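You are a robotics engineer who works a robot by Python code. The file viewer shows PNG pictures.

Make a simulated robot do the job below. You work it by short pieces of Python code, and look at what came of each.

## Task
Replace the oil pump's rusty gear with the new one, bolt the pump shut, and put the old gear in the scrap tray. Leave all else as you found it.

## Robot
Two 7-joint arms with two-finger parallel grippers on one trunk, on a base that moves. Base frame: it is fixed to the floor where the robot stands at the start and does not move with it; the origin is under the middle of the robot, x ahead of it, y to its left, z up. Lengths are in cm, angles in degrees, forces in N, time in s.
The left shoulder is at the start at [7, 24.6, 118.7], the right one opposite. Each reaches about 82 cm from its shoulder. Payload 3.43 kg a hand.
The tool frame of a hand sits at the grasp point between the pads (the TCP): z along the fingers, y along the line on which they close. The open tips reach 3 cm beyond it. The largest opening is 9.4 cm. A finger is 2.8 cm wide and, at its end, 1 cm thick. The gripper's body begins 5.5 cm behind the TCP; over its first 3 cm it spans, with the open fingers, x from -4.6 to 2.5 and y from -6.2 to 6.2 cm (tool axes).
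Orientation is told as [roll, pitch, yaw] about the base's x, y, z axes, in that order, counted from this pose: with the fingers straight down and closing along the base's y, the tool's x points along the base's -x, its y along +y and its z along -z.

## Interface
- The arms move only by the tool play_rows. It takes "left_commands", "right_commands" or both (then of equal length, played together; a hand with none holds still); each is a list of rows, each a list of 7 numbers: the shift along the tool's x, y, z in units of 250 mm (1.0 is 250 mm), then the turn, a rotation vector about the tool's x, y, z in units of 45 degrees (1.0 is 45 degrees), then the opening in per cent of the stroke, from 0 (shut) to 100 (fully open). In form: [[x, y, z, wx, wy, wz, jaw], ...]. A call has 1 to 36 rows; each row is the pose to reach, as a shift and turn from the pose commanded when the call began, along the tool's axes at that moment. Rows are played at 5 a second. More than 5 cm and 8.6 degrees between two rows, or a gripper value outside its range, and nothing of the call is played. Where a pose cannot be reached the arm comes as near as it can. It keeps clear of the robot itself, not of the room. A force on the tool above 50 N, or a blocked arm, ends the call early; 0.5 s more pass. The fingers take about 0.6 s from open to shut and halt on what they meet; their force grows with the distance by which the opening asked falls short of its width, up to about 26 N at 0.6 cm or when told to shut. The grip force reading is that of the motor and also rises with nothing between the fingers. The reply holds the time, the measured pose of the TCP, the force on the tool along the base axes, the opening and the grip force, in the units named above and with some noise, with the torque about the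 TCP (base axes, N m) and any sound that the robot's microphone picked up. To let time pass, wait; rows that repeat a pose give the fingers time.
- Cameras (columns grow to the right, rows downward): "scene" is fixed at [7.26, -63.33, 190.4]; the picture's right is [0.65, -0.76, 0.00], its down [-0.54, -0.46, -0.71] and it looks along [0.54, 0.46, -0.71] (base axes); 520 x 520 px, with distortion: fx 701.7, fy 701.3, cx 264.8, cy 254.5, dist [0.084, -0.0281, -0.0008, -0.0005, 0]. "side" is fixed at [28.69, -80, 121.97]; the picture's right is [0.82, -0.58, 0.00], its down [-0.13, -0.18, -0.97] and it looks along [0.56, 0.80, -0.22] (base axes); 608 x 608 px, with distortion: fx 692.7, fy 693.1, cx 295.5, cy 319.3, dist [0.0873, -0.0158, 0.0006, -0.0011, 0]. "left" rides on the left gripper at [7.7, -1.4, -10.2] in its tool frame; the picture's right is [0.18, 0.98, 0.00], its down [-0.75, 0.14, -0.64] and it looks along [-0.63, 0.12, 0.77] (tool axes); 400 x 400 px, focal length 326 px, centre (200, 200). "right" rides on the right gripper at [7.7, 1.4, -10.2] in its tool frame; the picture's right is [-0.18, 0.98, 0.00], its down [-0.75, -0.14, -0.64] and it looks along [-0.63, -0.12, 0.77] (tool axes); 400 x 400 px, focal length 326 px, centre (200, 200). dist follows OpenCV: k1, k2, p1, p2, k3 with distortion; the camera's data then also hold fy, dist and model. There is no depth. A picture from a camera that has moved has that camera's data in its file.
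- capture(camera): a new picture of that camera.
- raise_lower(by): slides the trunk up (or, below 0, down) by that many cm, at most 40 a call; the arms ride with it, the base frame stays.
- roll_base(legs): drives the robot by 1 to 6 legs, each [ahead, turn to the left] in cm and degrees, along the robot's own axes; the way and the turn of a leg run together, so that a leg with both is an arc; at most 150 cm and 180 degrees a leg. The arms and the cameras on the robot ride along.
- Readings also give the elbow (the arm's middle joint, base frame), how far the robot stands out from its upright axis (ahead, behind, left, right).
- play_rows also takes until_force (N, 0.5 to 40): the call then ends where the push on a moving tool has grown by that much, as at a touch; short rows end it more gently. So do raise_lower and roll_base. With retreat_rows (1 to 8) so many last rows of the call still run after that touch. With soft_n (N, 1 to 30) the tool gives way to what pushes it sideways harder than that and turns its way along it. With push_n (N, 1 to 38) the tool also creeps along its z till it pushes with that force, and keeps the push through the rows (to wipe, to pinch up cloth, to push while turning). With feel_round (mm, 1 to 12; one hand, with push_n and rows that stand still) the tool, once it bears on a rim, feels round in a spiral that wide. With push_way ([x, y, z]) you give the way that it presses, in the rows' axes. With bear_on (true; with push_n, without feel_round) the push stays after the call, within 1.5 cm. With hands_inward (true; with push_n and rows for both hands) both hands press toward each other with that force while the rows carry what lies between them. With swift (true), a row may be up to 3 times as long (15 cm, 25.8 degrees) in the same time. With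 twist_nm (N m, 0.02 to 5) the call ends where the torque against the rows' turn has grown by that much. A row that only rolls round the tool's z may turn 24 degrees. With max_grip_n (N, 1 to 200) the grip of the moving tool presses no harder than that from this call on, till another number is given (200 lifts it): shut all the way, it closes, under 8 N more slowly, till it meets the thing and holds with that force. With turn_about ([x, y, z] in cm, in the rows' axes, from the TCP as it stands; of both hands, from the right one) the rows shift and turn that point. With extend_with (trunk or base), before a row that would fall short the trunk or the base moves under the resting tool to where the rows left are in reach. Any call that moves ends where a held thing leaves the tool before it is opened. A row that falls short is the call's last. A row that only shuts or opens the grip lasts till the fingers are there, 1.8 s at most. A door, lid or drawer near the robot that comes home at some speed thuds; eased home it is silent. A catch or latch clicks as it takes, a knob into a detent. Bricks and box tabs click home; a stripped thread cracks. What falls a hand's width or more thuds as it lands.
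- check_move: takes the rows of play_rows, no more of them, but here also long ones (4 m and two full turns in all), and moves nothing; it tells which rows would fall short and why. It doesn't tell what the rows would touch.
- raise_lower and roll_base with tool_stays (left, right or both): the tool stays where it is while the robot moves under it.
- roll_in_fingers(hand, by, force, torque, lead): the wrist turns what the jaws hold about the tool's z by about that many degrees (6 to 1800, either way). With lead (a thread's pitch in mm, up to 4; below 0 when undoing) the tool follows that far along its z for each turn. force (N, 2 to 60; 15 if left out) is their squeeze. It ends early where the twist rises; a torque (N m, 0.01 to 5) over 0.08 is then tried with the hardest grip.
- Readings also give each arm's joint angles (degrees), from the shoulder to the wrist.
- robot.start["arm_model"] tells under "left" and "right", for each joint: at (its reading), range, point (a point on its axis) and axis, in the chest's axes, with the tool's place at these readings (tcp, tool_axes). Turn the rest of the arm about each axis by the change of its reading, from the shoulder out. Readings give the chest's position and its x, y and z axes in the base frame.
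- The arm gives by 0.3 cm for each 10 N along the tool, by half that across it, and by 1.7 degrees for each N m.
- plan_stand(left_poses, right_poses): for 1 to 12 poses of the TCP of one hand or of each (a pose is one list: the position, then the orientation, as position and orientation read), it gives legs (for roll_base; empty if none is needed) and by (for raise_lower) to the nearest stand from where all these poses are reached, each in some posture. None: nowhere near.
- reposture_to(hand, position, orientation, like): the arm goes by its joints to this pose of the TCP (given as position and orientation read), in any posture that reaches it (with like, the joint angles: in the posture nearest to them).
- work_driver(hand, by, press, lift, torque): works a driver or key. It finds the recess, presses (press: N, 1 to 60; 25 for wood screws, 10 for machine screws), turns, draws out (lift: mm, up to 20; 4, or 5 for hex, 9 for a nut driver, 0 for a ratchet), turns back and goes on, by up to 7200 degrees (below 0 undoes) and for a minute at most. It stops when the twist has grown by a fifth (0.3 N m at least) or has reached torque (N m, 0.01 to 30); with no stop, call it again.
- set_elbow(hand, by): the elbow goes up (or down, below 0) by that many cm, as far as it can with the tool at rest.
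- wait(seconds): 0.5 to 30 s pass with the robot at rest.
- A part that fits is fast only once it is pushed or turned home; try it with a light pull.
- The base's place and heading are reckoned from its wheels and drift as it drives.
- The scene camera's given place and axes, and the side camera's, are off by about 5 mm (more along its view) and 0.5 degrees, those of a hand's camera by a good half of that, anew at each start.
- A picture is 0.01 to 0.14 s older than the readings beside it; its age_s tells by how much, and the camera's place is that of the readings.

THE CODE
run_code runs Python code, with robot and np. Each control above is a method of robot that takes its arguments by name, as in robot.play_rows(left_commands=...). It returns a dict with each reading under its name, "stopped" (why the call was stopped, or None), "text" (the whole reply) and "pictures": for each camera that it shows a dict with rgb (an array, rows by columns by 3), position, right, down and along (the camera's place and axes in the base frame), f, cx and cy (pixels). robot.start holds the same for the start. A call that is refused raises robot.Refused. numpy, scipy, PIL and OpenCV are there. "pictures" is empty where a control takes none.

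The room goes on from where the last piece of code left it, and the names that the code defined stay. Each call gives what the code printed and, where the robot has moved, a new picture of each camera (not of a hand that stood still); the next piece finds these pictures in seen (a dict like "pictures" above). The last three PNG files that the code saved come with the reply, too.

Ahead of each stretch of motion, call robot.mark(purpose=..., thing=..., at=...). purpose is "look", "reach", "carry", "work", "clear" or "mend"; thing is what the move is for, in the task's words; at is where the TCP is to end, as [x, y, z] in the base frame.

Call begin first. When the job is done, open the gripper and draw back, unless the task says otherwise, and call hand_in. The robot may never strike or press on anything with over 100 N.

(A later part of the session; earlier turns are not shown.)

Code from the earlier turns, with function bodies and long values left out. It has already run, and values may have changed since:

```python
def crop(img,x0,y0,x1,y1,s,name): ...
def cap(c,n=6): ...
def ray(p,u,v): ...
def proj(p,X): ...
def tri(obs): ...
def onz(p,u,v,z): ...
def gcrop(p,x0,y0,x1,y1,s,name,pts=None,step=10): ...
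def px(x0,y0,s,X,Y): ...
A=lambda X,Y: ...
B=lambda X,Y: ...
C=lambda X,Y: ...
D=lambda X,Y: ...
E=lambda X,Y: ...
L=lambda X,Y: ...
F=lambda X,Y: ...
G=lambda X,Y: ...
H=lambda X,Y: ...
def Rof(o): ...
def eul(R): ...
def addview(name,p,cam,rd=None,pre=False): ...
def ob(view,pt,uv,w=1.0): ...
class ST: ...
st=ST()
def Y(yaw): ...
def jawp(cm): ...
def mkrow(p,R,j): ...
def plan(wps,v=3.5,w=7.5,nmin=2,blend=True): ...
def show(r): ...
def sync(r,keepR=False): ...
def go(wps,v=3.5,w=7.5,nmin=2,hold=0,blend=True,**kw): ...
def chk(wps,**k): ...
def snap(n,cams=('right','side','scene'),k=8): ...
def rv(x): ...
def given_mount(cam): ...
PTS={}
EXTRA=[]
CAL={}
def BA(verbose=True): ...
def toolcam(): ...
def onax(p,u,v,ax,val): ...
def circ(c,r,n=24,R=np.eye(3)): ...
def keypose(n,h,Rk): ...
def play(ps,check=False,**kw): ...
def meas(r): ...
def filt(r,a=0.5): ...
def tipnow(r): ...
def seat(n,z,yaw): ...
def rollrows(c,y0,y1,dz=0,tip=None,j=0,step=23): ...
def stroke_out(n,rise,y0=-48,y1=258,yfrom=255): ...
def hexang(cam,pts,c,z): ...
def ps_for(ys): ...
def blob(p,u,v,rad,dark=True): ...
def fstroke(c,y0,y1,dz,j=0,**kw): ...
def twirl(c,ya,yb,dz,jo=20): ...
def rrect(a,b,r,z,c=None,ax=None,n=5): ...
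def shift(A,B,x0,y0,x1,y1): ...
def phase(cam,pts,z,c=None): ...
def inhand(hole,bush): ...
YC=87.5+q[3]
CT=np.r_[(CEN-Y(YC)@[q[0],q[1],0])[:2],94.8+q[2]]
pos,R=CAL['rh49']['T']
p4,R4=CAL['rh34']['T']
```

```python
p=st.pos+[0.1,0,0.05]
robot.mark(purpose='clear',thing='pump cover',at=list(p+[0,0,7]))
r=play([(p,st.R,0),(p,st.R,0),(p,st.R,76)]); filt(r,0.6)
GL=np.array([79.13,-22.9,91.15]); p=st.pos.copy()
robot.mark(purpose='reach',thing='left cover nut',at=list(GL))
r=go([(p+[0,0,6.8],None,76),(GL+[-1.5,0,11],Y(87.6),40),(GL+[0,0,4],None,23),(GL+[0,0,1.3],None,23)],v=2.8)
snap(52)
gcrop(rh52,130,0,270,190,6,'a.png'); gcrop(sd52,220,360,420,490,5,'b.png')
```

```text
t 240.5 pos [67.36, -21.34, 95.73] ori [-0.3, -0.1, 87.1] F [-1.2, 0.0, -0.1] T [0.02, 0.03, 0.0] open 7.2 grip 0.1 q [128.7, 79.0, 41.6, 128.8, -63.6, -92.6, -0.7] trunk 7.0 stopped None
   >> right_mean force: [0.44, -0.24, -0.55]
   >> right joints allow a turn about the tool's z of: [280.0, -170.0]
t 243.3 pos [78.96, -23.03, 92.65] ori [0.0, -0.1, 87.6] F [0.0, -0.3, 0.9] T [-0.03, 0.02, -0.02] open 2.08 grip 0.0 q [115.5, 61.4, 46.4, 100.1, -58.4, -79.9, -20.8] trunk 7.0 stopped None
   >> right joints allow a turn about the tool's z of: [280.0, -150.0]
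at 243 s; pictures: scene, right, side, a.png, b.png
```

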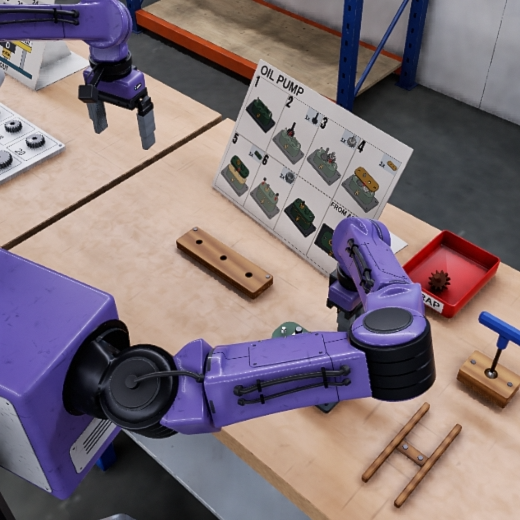

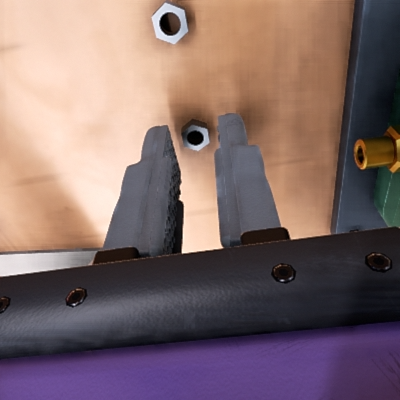

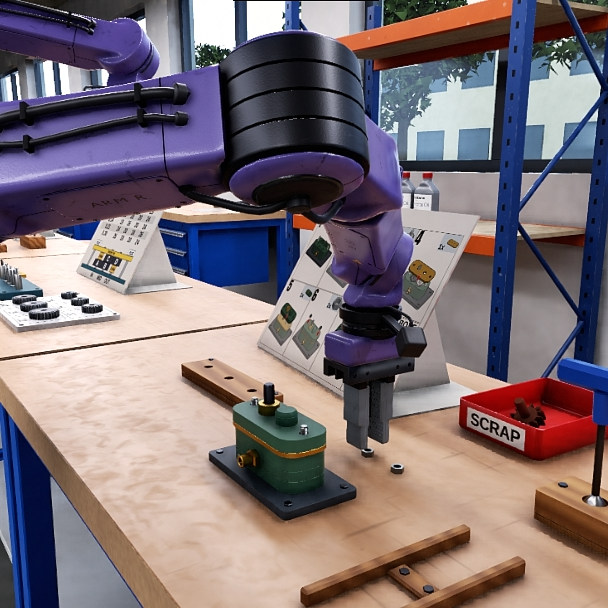

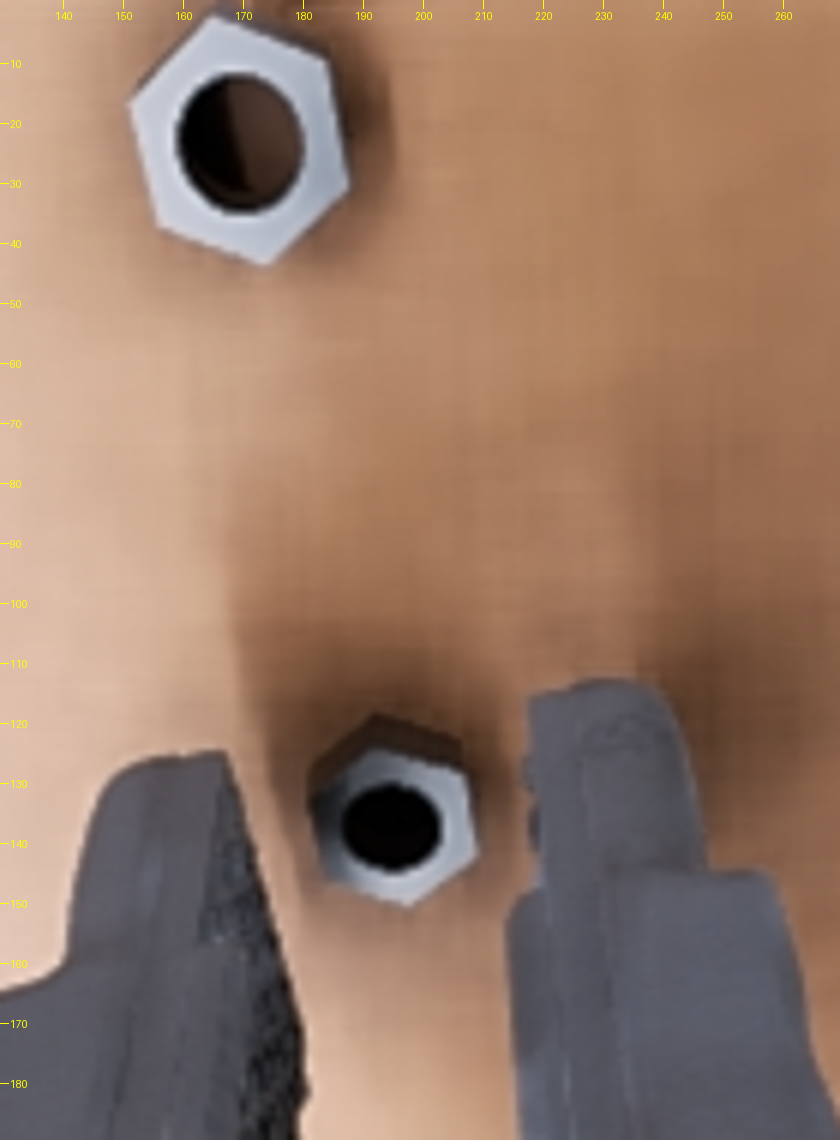

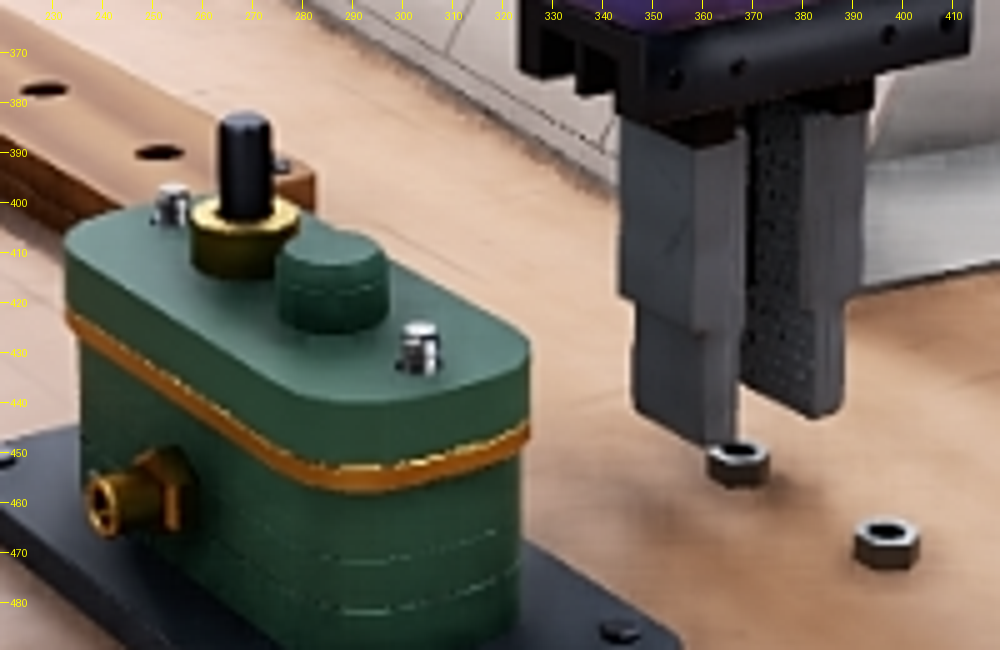

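```python
ob('rh52','tnutL',px(130,0,6,392,827)); ob('rh52','tnutR',px(130,0,6,240,143)); ob('sd52','tnutR',px(220,360,5,886,531))
EXTRA.append(lambda P:(P['tnutL'][2]-P['tnutR'][2])/0.01)
BA(False); print(PTS['tnutL'],PTS['tnutR'],PTS['studL'],PTS['studR'])
pos,R=CAL['rh52']['T']; print(pos,eul(R)); st.pos=pos.copy(); st.R=R.copy()
GL=np.r_[PTS['tnutL'][:2],91.13]
r=go([(GL,Y(87.6),22)],v=0.8,until_force=6); filt(r,0.3)
r=go([(GL,Y(87.6),0)],nmin=1,hold=1,max_grip_n=15)
snap(53,('right',))
gcrop(rh53,160,110,240,190,10,'a.png')
if abs(r['right_opening']-1.27)<0.06:
    NL=np.r_[PTS['studL'][:2],98.4]; p=st.pos.copy()
    robot.mark(purpose='carry',thing='left cover nut',at=list(NL))
    r=go([(p+[0,0,4],None,0),(p+[-2,2,10],Y(100),0),(NL+[0.8,0.1,4.2],Y(119),0),(NL+[0,0,1.1],None,0)],v=2.6)
    snap(54)
    gcrop(rh54,120,50,280,210,6,'b.png'); gcrop(sd54,220,350,310,430,10,'c.png')
```

```text
[ 79.14089781 -22.8434891   88.54431238] [ 78.9251445  -28.02902036  88.5434182 ] [ 67.6126592  -16.45128188  95.56064014] [ 67.15829519 -26.62777453  95.56092594]
[ 78.96941544 -22.96069538  92.63181203] [ 1.05750038e-03 -1.04505961e-01  8.76523079e+01]
t 244.5 pos [79.23, -22.8, 91.1] ori [0.0, -0.1, 87.6] F [-0.1, -0.3, 0.5] T [0.0, 0.01, -0.01] open 2.08 grip 0.0 q [113.3, 60.1, 46.0, 98.8, -59.6, -77.2, -21.8] trunk 7.0 stopped None
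   >> right joints allow a turn about the tool's z of: [280.0, -150.0]
t 245.5 pos [79.26, -22.82, 91.14] ori [0.1, -0.1, 87.2] F [-0.3, 0.6, 0.1] T [-0.01, -0.04, 0.01] open 1.25 grip 14.6 q [113.4, 60.1, 46.0, 98.7, -59.5, -77.2, -21.4] trunk 7.0 stopped None
   >> right joints allow a turn about the tool's z of: [280.0, -150.0]
t 249.0 pos [67.78, -16.28, 99.34] ori [0.3, 0.3, 118.8] F [-0.6, -0.4, -0.2] T [-0.04, -0.01, -0.02] open 1.25 grip 14.8 q [125.8, 68.0, 50.4, 127.0, -55.3, -93.5, -25.1] trunk 7.0 stopped None
   >> right joints allow a turn about the tool's z of: [290.0, -150.0]
at 249 s; pictures: scene, right, side, a.png, b.png, c.png
```

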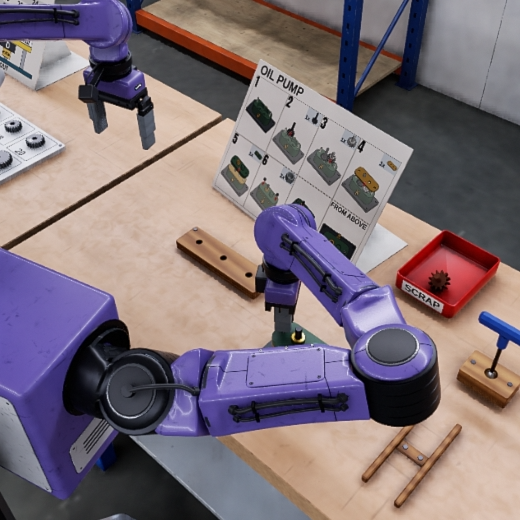

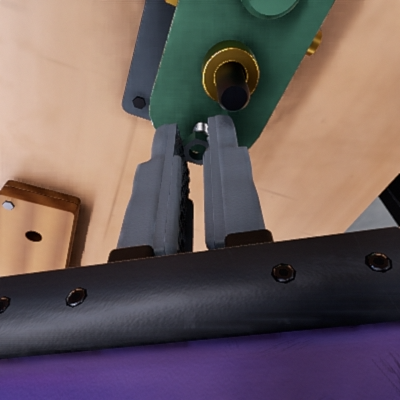

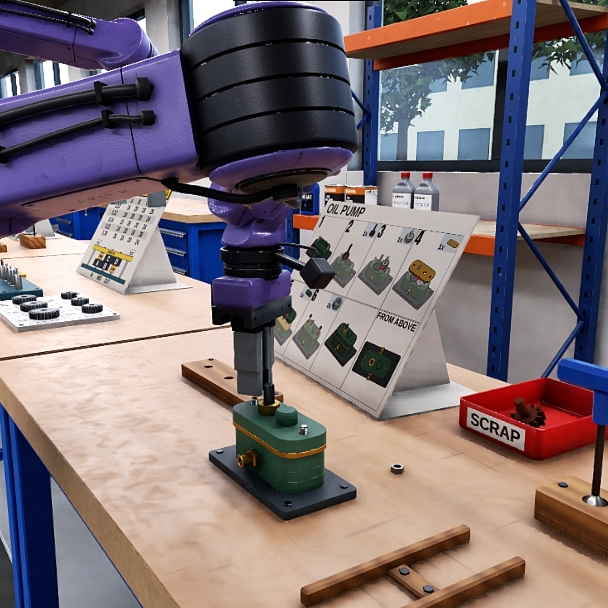

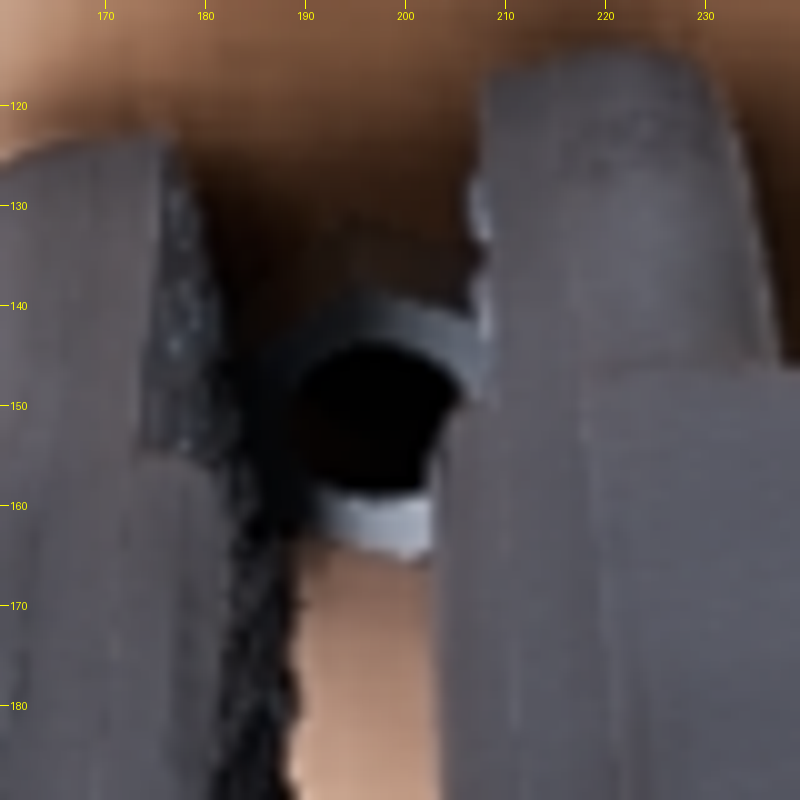

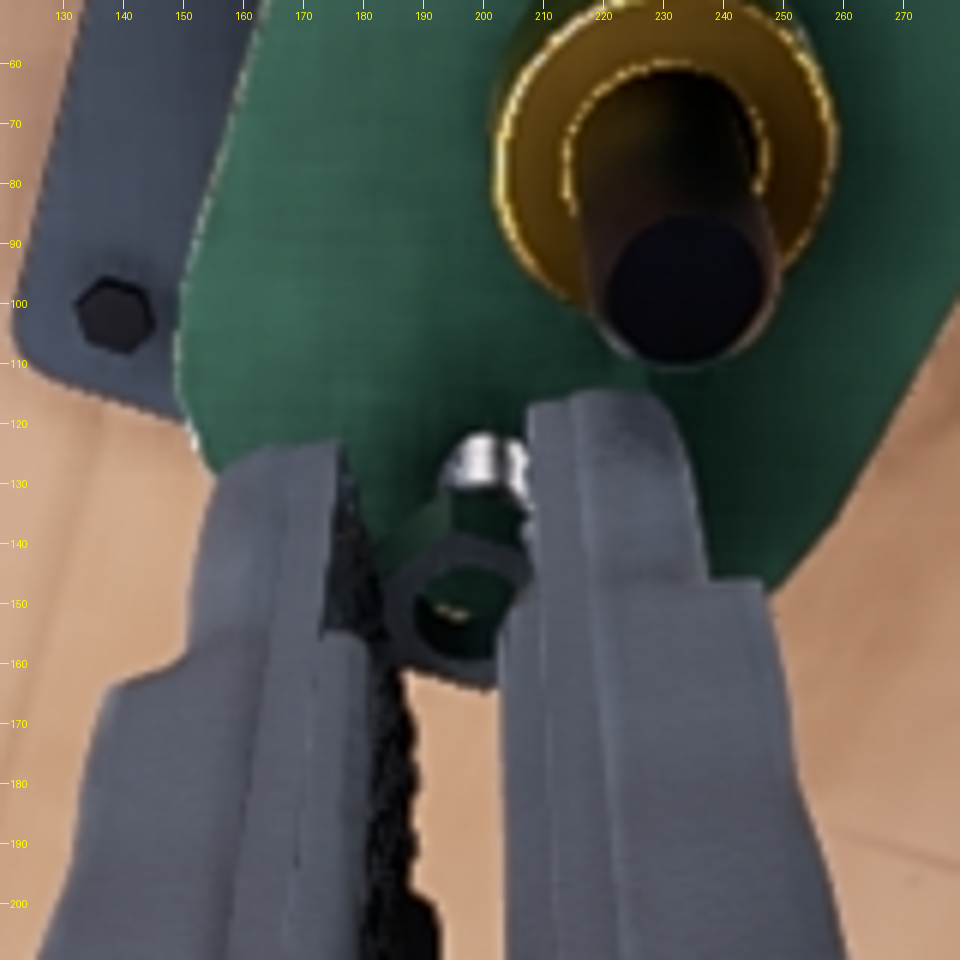

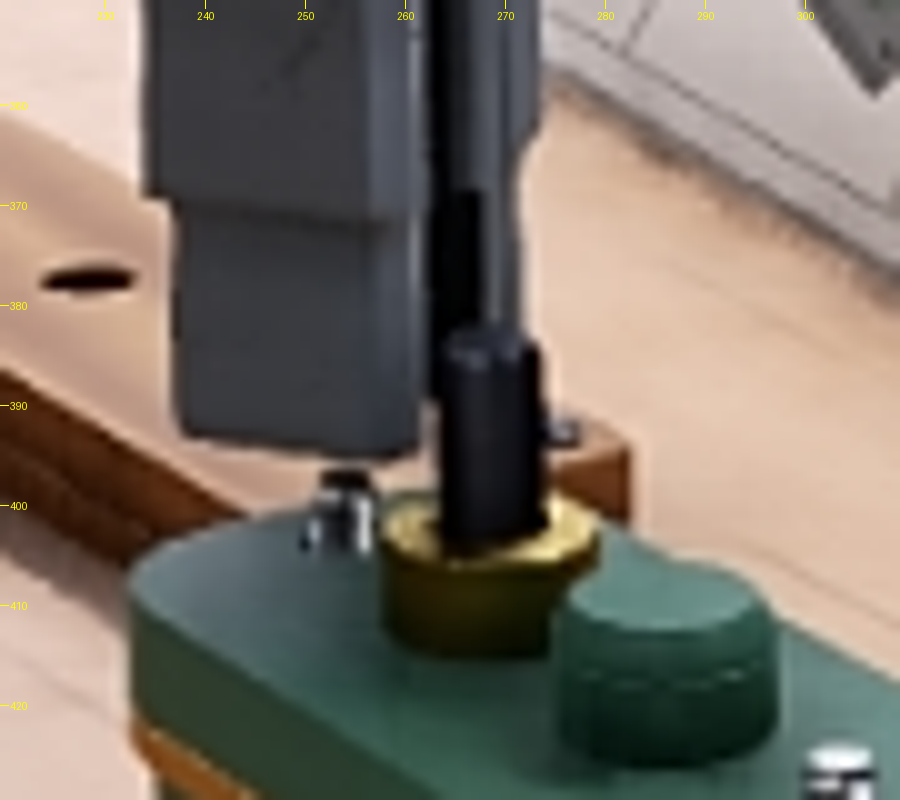

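```python
a=blob(rh30,135.5,107,6); b=blob(rh54,138.8,102,6); print(a,b)
ob('rh9','scr_fl',px(55,20,5,112,341)); ob('rh30','scr_fl',a); ob('rh54','scr_fl',b)
ob('rh30','shaft',px(140,90,6,547,122)); ob('rh54','shaft',px(120,50,6,685,290),0.5)
EXTRA.append(lambda P:(P['scr_fl']-P['scr_fr']-P['scr_nl']+P['scr_nr'])/0.02)
BA(False); tc=toolcam()
for n in ('rh30','rh54'): print(CAL[n]['T'][0],eul(CAL[n]['T'][1]))
NH=onax(tc,197.1,151.3,2,2.53); print('nut in hand',NH)
n30=onax(tc,*px(140,90,6,348,396),2,2.33); print('at removal',n30,CAL['rh30']['T'][0]+CAL['rh30']['T'][1]@n30,PTS['studL'])
pos,R=CAL['rh54']['T']; print(pos+R@NH)
gcrop(CAL['rh54'],170,105,230,175,14,'a.png',np.r_[circ(np.r_[PTS['studL'][:2],94.8],0.4),circ(pos+R@NH,0.4)])
```

```text
(np.float64(136.16600123713658), np.float64(106.40651183714782)) (np.float64(139.3556936660509), np.float64(101.88463946898776))
[ 67.61739154 -16.51643062  98.50927628] [-5.34408589e-02 -1.50094402e-01  1.19049450e+02]
[ 67.74402375 -16.38725277  99.33420748] [  0.26842685   0.31488415 118.80933926]
nut in hand [ 0.02 -0.02  2.53]
at removal [-0.08 -0.02  2.33] [ 67.59496664 -16.43039239  96.17951351] [ 67.60029196 -16.45323551  95.5798871 ]
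[ 67.76750068 -16.41303467  96.80428967]
at 249 s; pictures: a.png
```

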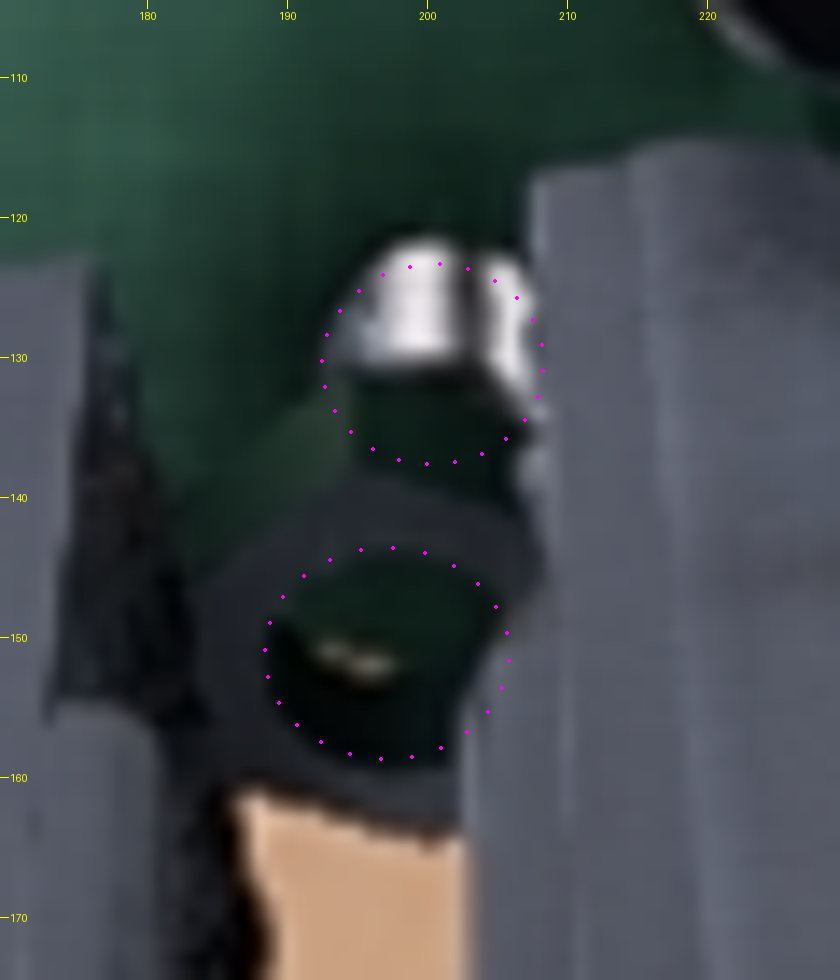

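```python
st.pos=pos.copy(); st.R=R.copy()
def nutpose(n,top,yaw): return np.r_[PTS[n][:2],top]-Y(yaw)@NH
r=go([(nutpose('studL',96.5,119),Y(119),0),(nutpose('studL',95.78,119),None,0)],v=0.2,until_force=4)
snap(55,('right','side'))
ob('rh55','scr_fl',blob(rh55,136.5,106.5,6)); BA(False); pos,R=CAL['rh55']['T']; print(pos+R@NH,eul(R))
gcrop(CAL['rh55'],170,105,230,175,12,'a.png',np.r_[circ(np.r_[PTS['studL'][:2],94.8],0.4)]); gcrop(rh30,170,105,230,175,12,'b.png')
```

```text
t 251.2 pos [67.59, -16.47, 98.63] ori [-0.1, -0.2, 119.2] F [0.0, 0.2, -0.3] T [-0.07, 0.0, 0.01] open 1.25 grip 14.7 q [124.9, 68.8, 49.9, 127.4, -57.1, -91.9, -26.4] trunk 7.0 stopped stopped in row 7 (right hand): the force on the tool changed by as much as was asked; the commanded pose now lies on the row's line, as far along as the tool got
   >> right joints allow a turn about the tool's z of: [300.0, -150.0]
   >> stopped in row 7 (right hand): the force on the tool changed by as much as was asked; the commanded pose now lies on the row's line, as far along as the tool got
[ 67.62681822 -16.48254128  96.05328934] [-9.78155946e-02 -2.30440973e-01  1.19238919e+02]
at 251 s; pictures: scene, right, side, a.png, b.png
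```

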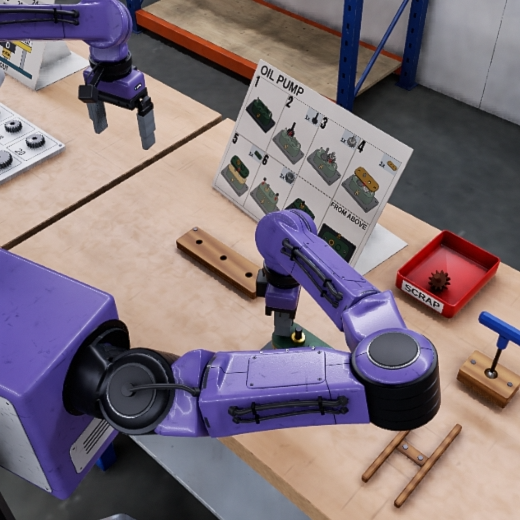

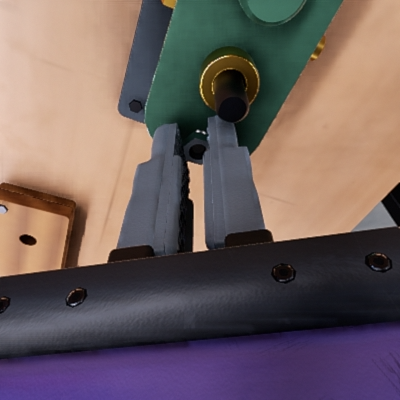

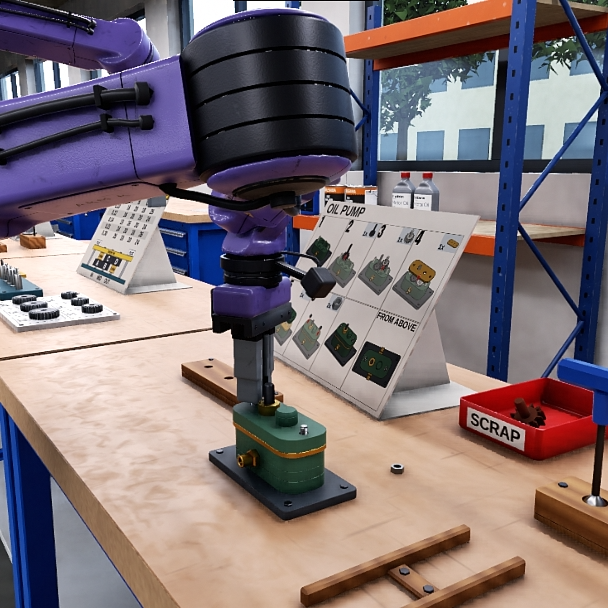

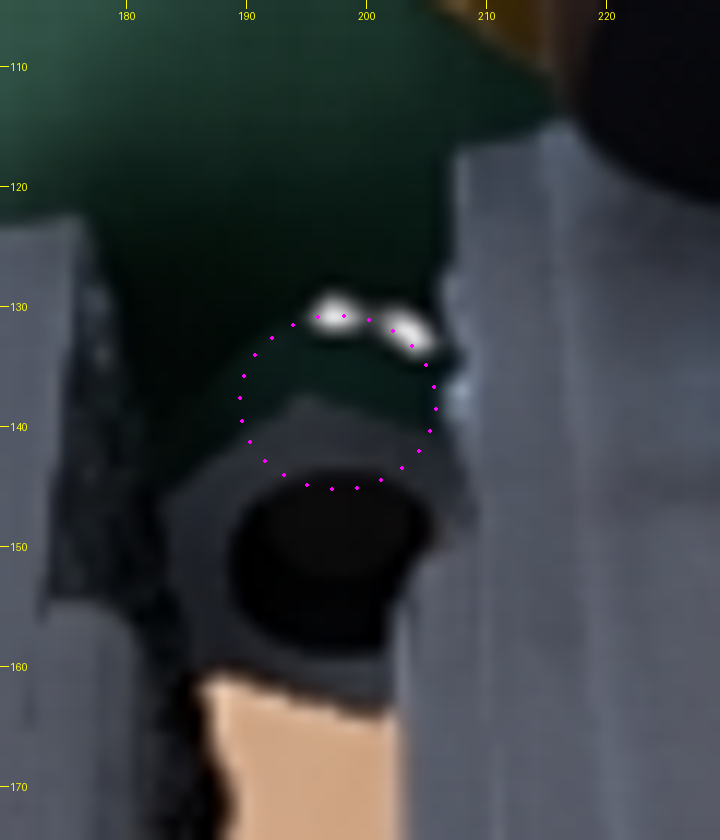

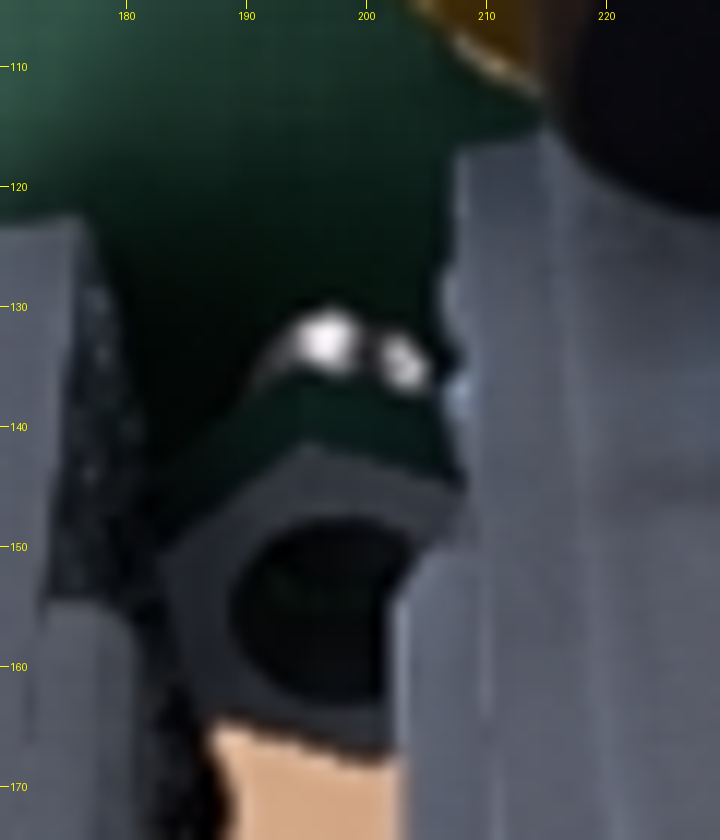

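```python
st.pos=(st.pos+pos)/2; st.R=R.copy()
c=np.r_[PTS['studL'][:2],95.85]
ps=[(nutpose('studL',95.9,119),Y(119),0)]+[(nutpose('studL',95.85,y),Y(y),0) for y in (115,106,95,84,73,63,57)]
r=play(ps+[ps[-1]]*2)
p=st.pos+[0,0,0.38]
r=play([(p,st.R,0)]*3)
snap(56,('right','side'))
gcrop(rh56,170,105,230,175,12,'a.png'); gcrop(sd56,230,375,280,415,16,'b.png')
```

```text
t 253.2 pos [67.57, -16.45, 98.59] ori [-0.3, 0.0, 57.0] F [0.2, -0.1, 3.0] T [0.0, 0.03, 0.0] open 1.25 grip 14.5 q [132.1, 65.7, 41.7, 127.6, -57.1, -87.4, 34.1] trunk 7.0 stopped None
   >> right_mean force: [-0.13, -0.87, 3.34]
   >> right joints allow a turn about the tool's z of: [230.0, -210.0]
t 253.9 pos [67.57, -16.45, 98.59] ori [-0.3, 0.1, 57.0] F [-1.1, 2.2, -4.4] T [0.02, -0.03, -0.02] open 1.25 grip 14.9 q [132.3, 65.8, 41.6, 127.7, -57.0, -87.4, 34.3] trunk 7.0 stopped None
   >> right_mean force: [-0.54, 0.2, -3.3]
   >> right joints allow a turn about the tool's z of: [230.0, -210.0]
at 254 s; pictures: scene, right, side, a.png, b.png
```

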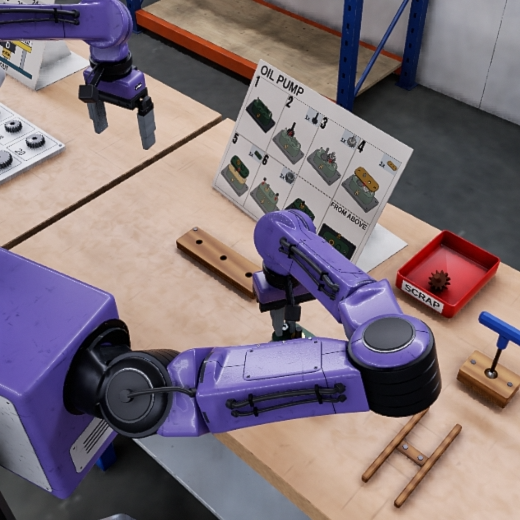

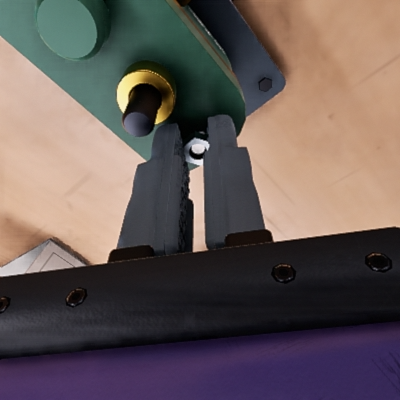

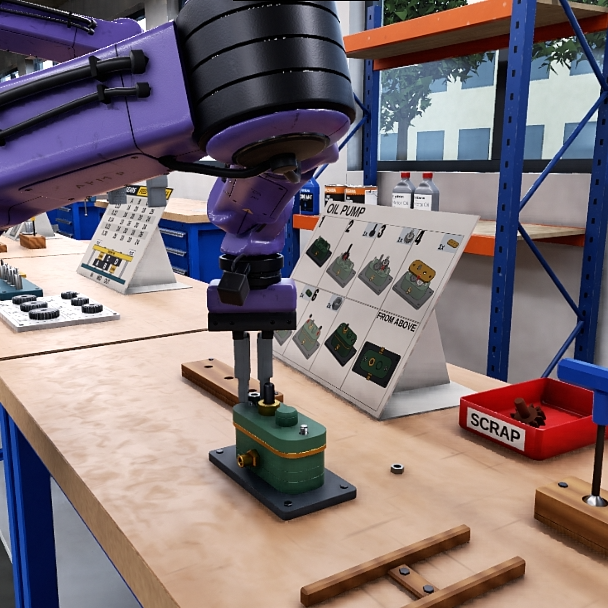

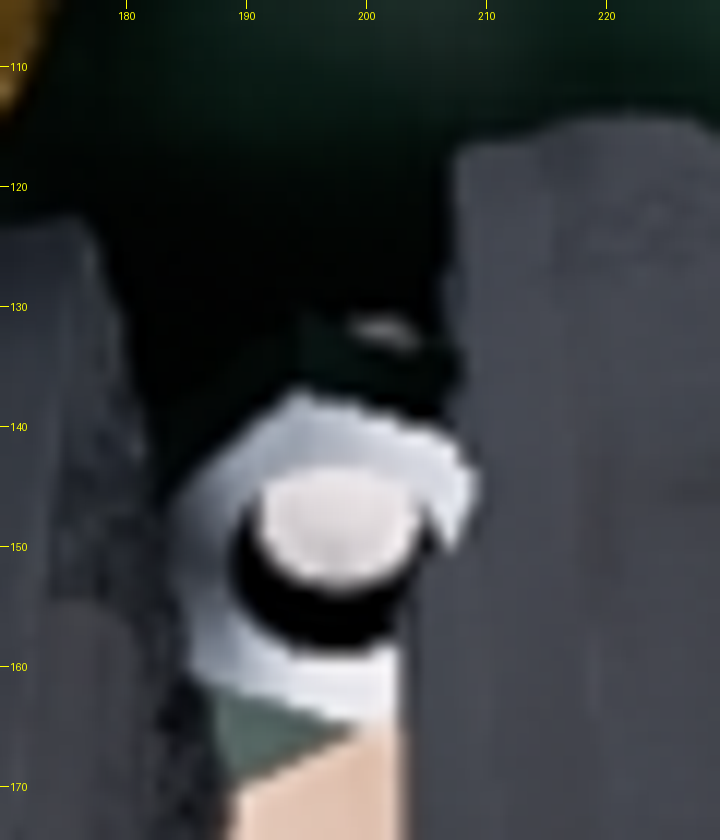

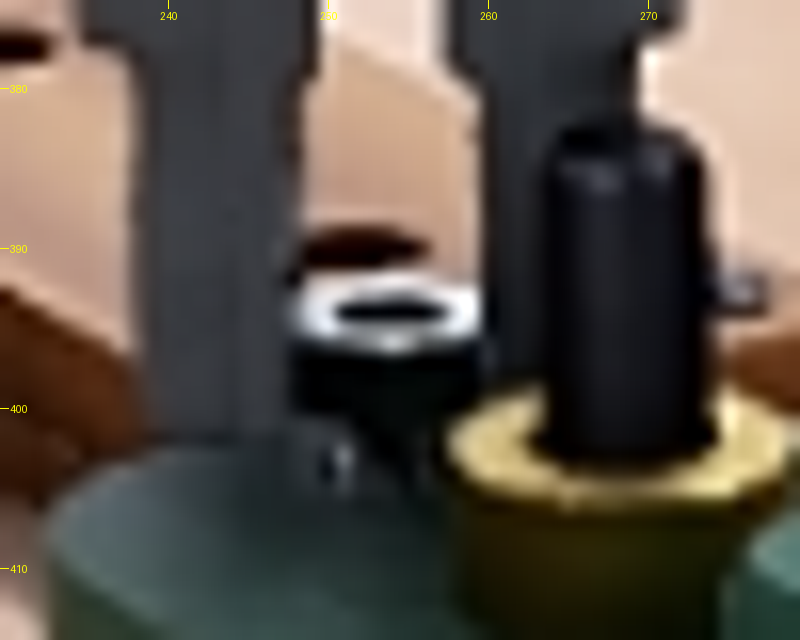

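```python
c=np.r_[PTS['studL'][:2],98.45]
for i in range(2):
    r=twirl(c,117,57,-0.06)
    if r['stopped']: break
assert not r['stopped'] and abs(r['right_wrist_torque'][2])<0.08
robot.mark(purpose='clear',thing='left cover nut',at=list(c+[0,0,4]))
r=go([(st.pos,None,21)],nmin=1); filt(r,0.6)
GR=np.r_[PTS['tnutR'][:2],91.13]; p=st.pos.copy()
robot.mark(purpose='reach',thing='right cover nut',at=list(GR))
r=go([(p+[0,0.1,4.3],None,21),(GR+[-2.5,2,10.5],Y(85),23),(GR+[0,0,4],Y(87.5),23),(GR+[0,0,1.3],None,23)],v=2.8)
snap(57)
gcrop(rh57,130,50,270,190,6,'a.png'); gcrop(sd57,230,375,320,445,10,'b.png')
```

```text
t 258.1 [67.49, -16.53, 98.26] [-0.2, 0.1, 57.0] [-0.76, -0.16, 0.17] [-0.02, -0.01, 0.0] 1.25 None []
t 262.0 [67.63, -16.46, 98.35] [-0.1, -0.2, 56.7] [0.08, -0.58, 2.75] [-0.03, 0.02, 0.0] 1.25 None []
t 262.9 pos [67.65, -16.47, 98.3] ori [0.0, -0.2, 56.8] F [0.1, -1.0, 0.4] T [0.01, -0.02, 0.03] open 1.96 grip 0.1 q [132.5, 65.6, 41.0, 127.4, -56.9, -86.8, 33.8] trunk 6.9 stopped None
   >> right_mean force: [-0.07, -0.22, 1.14]
   >> right joints allow a turn about the tool's z of: [230.0, -210.0]
t 265.5 pos [78.96, -28.2, 92.47] ori [0.1, -0.2, 87.8] F [-0.6, -0.5, -0.9] T [0.04, 0.01, 0.03] open 2.25 grip 0.1 q [118.3, 67.9, 43.4, 99.1, -59.2, -81.4, -27.1] trunk 6.9 stopped None
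   >> right joints allow a turn about the tool's z of: [280.0, -150.0]
at 266 s; pictures: scene, right, side, a.png, b.png
```

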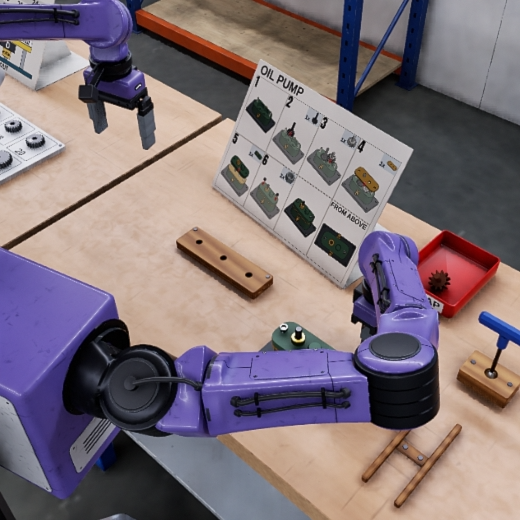

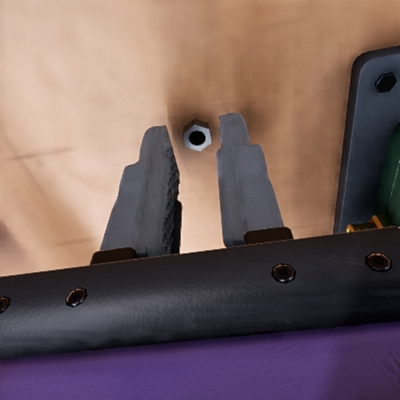

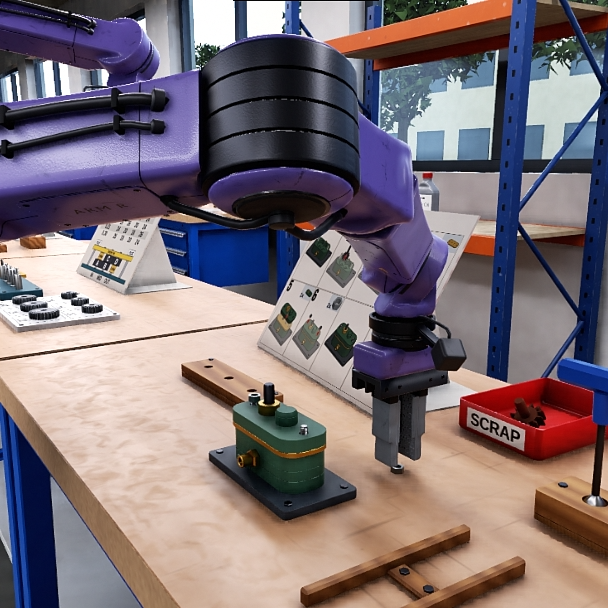

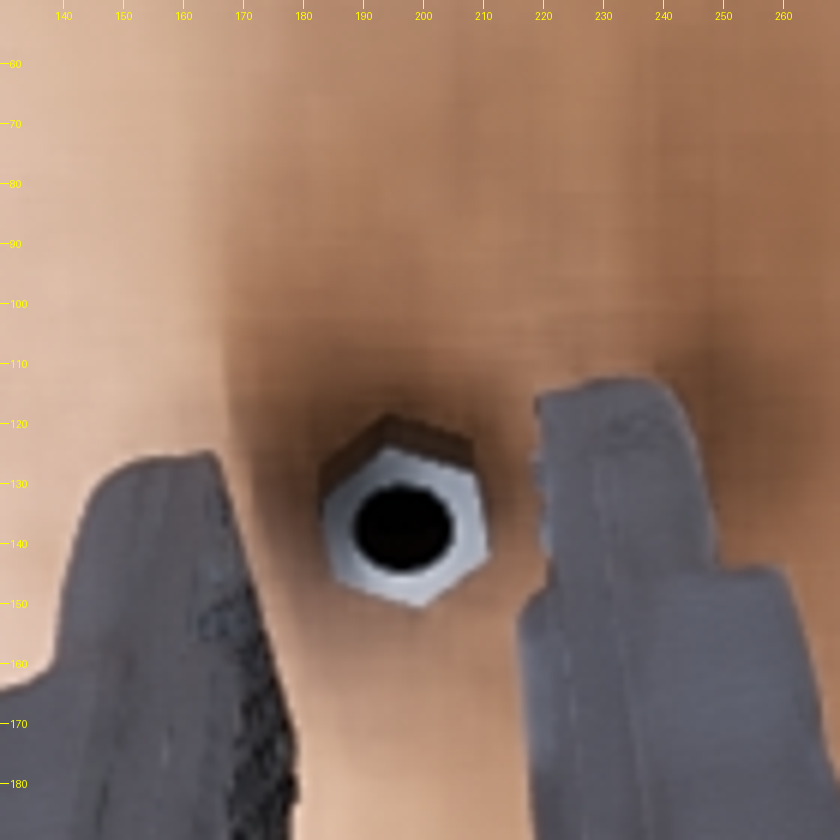

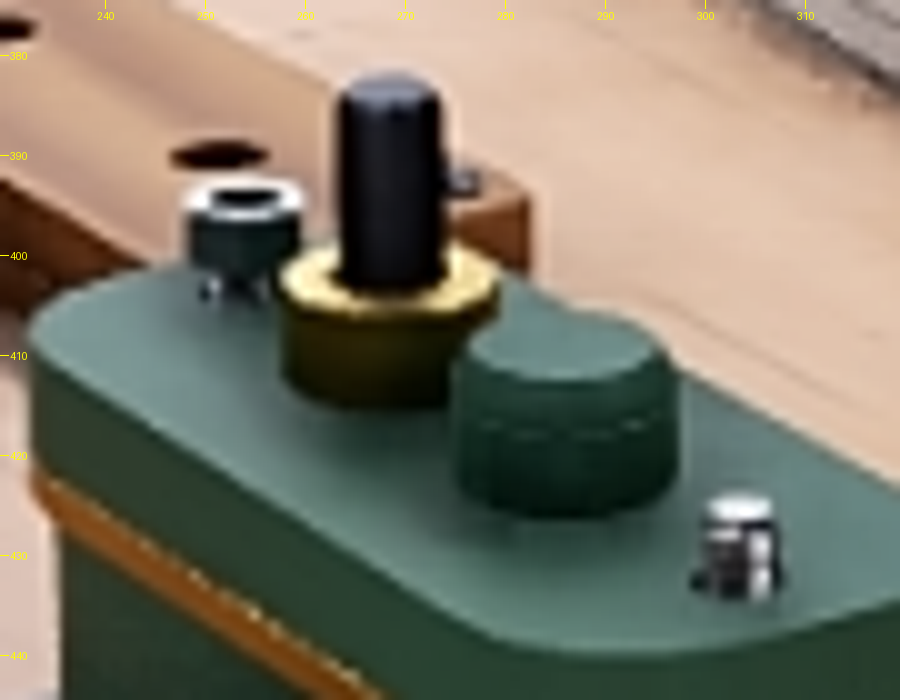

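```python
ob('rh57','tnutR',px(130,50,6,403,528)); BA(False)
pos,R=CAL['rh57']['T']; print(pos,eul(R)); st.pos=pos.copy(); st.R=R.copy()
GR=np.r_[PTS['tnutR'][:2],91.13]
r=go([(GR,Y(87.5),22)],v=0.8,until_force=6); filt(r,0.3)
r=go([(GR,Y(87.5),0)],nmin=1,hold=1)
snap(58,('right',)); zg=r['right_position'][2]
gcrop(rh58,160,110,240,190,10,'a.png')
if abs(r['right_opening']-1.27)<0.06:
    NR=np.r_[PTS['studR'][:2],98.5]; p=st.pos.copy()
    robot.mark(purpose='carry',thing='right cover nut',at=list(NR))
    r=go([(p+[0,0,4],None,0),(p+[-2,0,9.8],Y(100),0),(NR+[0.8,-0.1,3.4],Y(119),0),(NR+[0,0,1.0],None,0)],v=2.6)
    snap(59)
    gcrop(rh59,120,10,280,210,5,'b.png'); gcrop(sd59,260,370,350,450,10,'c.png')
```

```text
[ 78.86924712 -28.14723702  92.54840494] [-3.41182685e-02 -1.21008679e-01  8.77149075e+01]
t 266.8 pos [79.09, -27.83, 91.15] ori [0.0, 0.4, 87.3] F [0.2, -0.1, 0.9] T [-0.01, 0.0, 0.0] open 2.25 grip 0.0 q [116.4, 66.3, 42.8, 98.2, -60.3, -78.7, -27.0] trunk 6.9 stopped None
   >> right joints allow a turn about the tool's z of: [280.0, -150.0]
t 267.9 pos [78.84, -27.88, 91.07] ori [0.0, 0.4, 87.3] F [-1.1, 0.3, 0.9] T [0.0, -0.01, -0.02] open 1.27 grip 13.1 q [116.3, 67.0, 43.6, 98.7, -60.5, -79.6, -26.6] trunk 6.9 stopped None
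   >> right joints allow a turn about the tool's z of: [280.0, -150.0]
t 270.5 pos [67.04, -26.49, 99.41] ori [0.0, 0.1, 118.7] F [-0.2, -0.8, -0.3] T [0.0, -0.04, 0.0] open 1.26 grip 14.0 q [137.2, 92.3, 42.5, 128.6, -55.7, -110.9, -34.0] trunk 6.9 stopped None
   >> right joints allow a turn about the tool's z of: [200.0, -130.0]
at 271 s; pictures: scene, right, side, a.png, b.png, c.png
```

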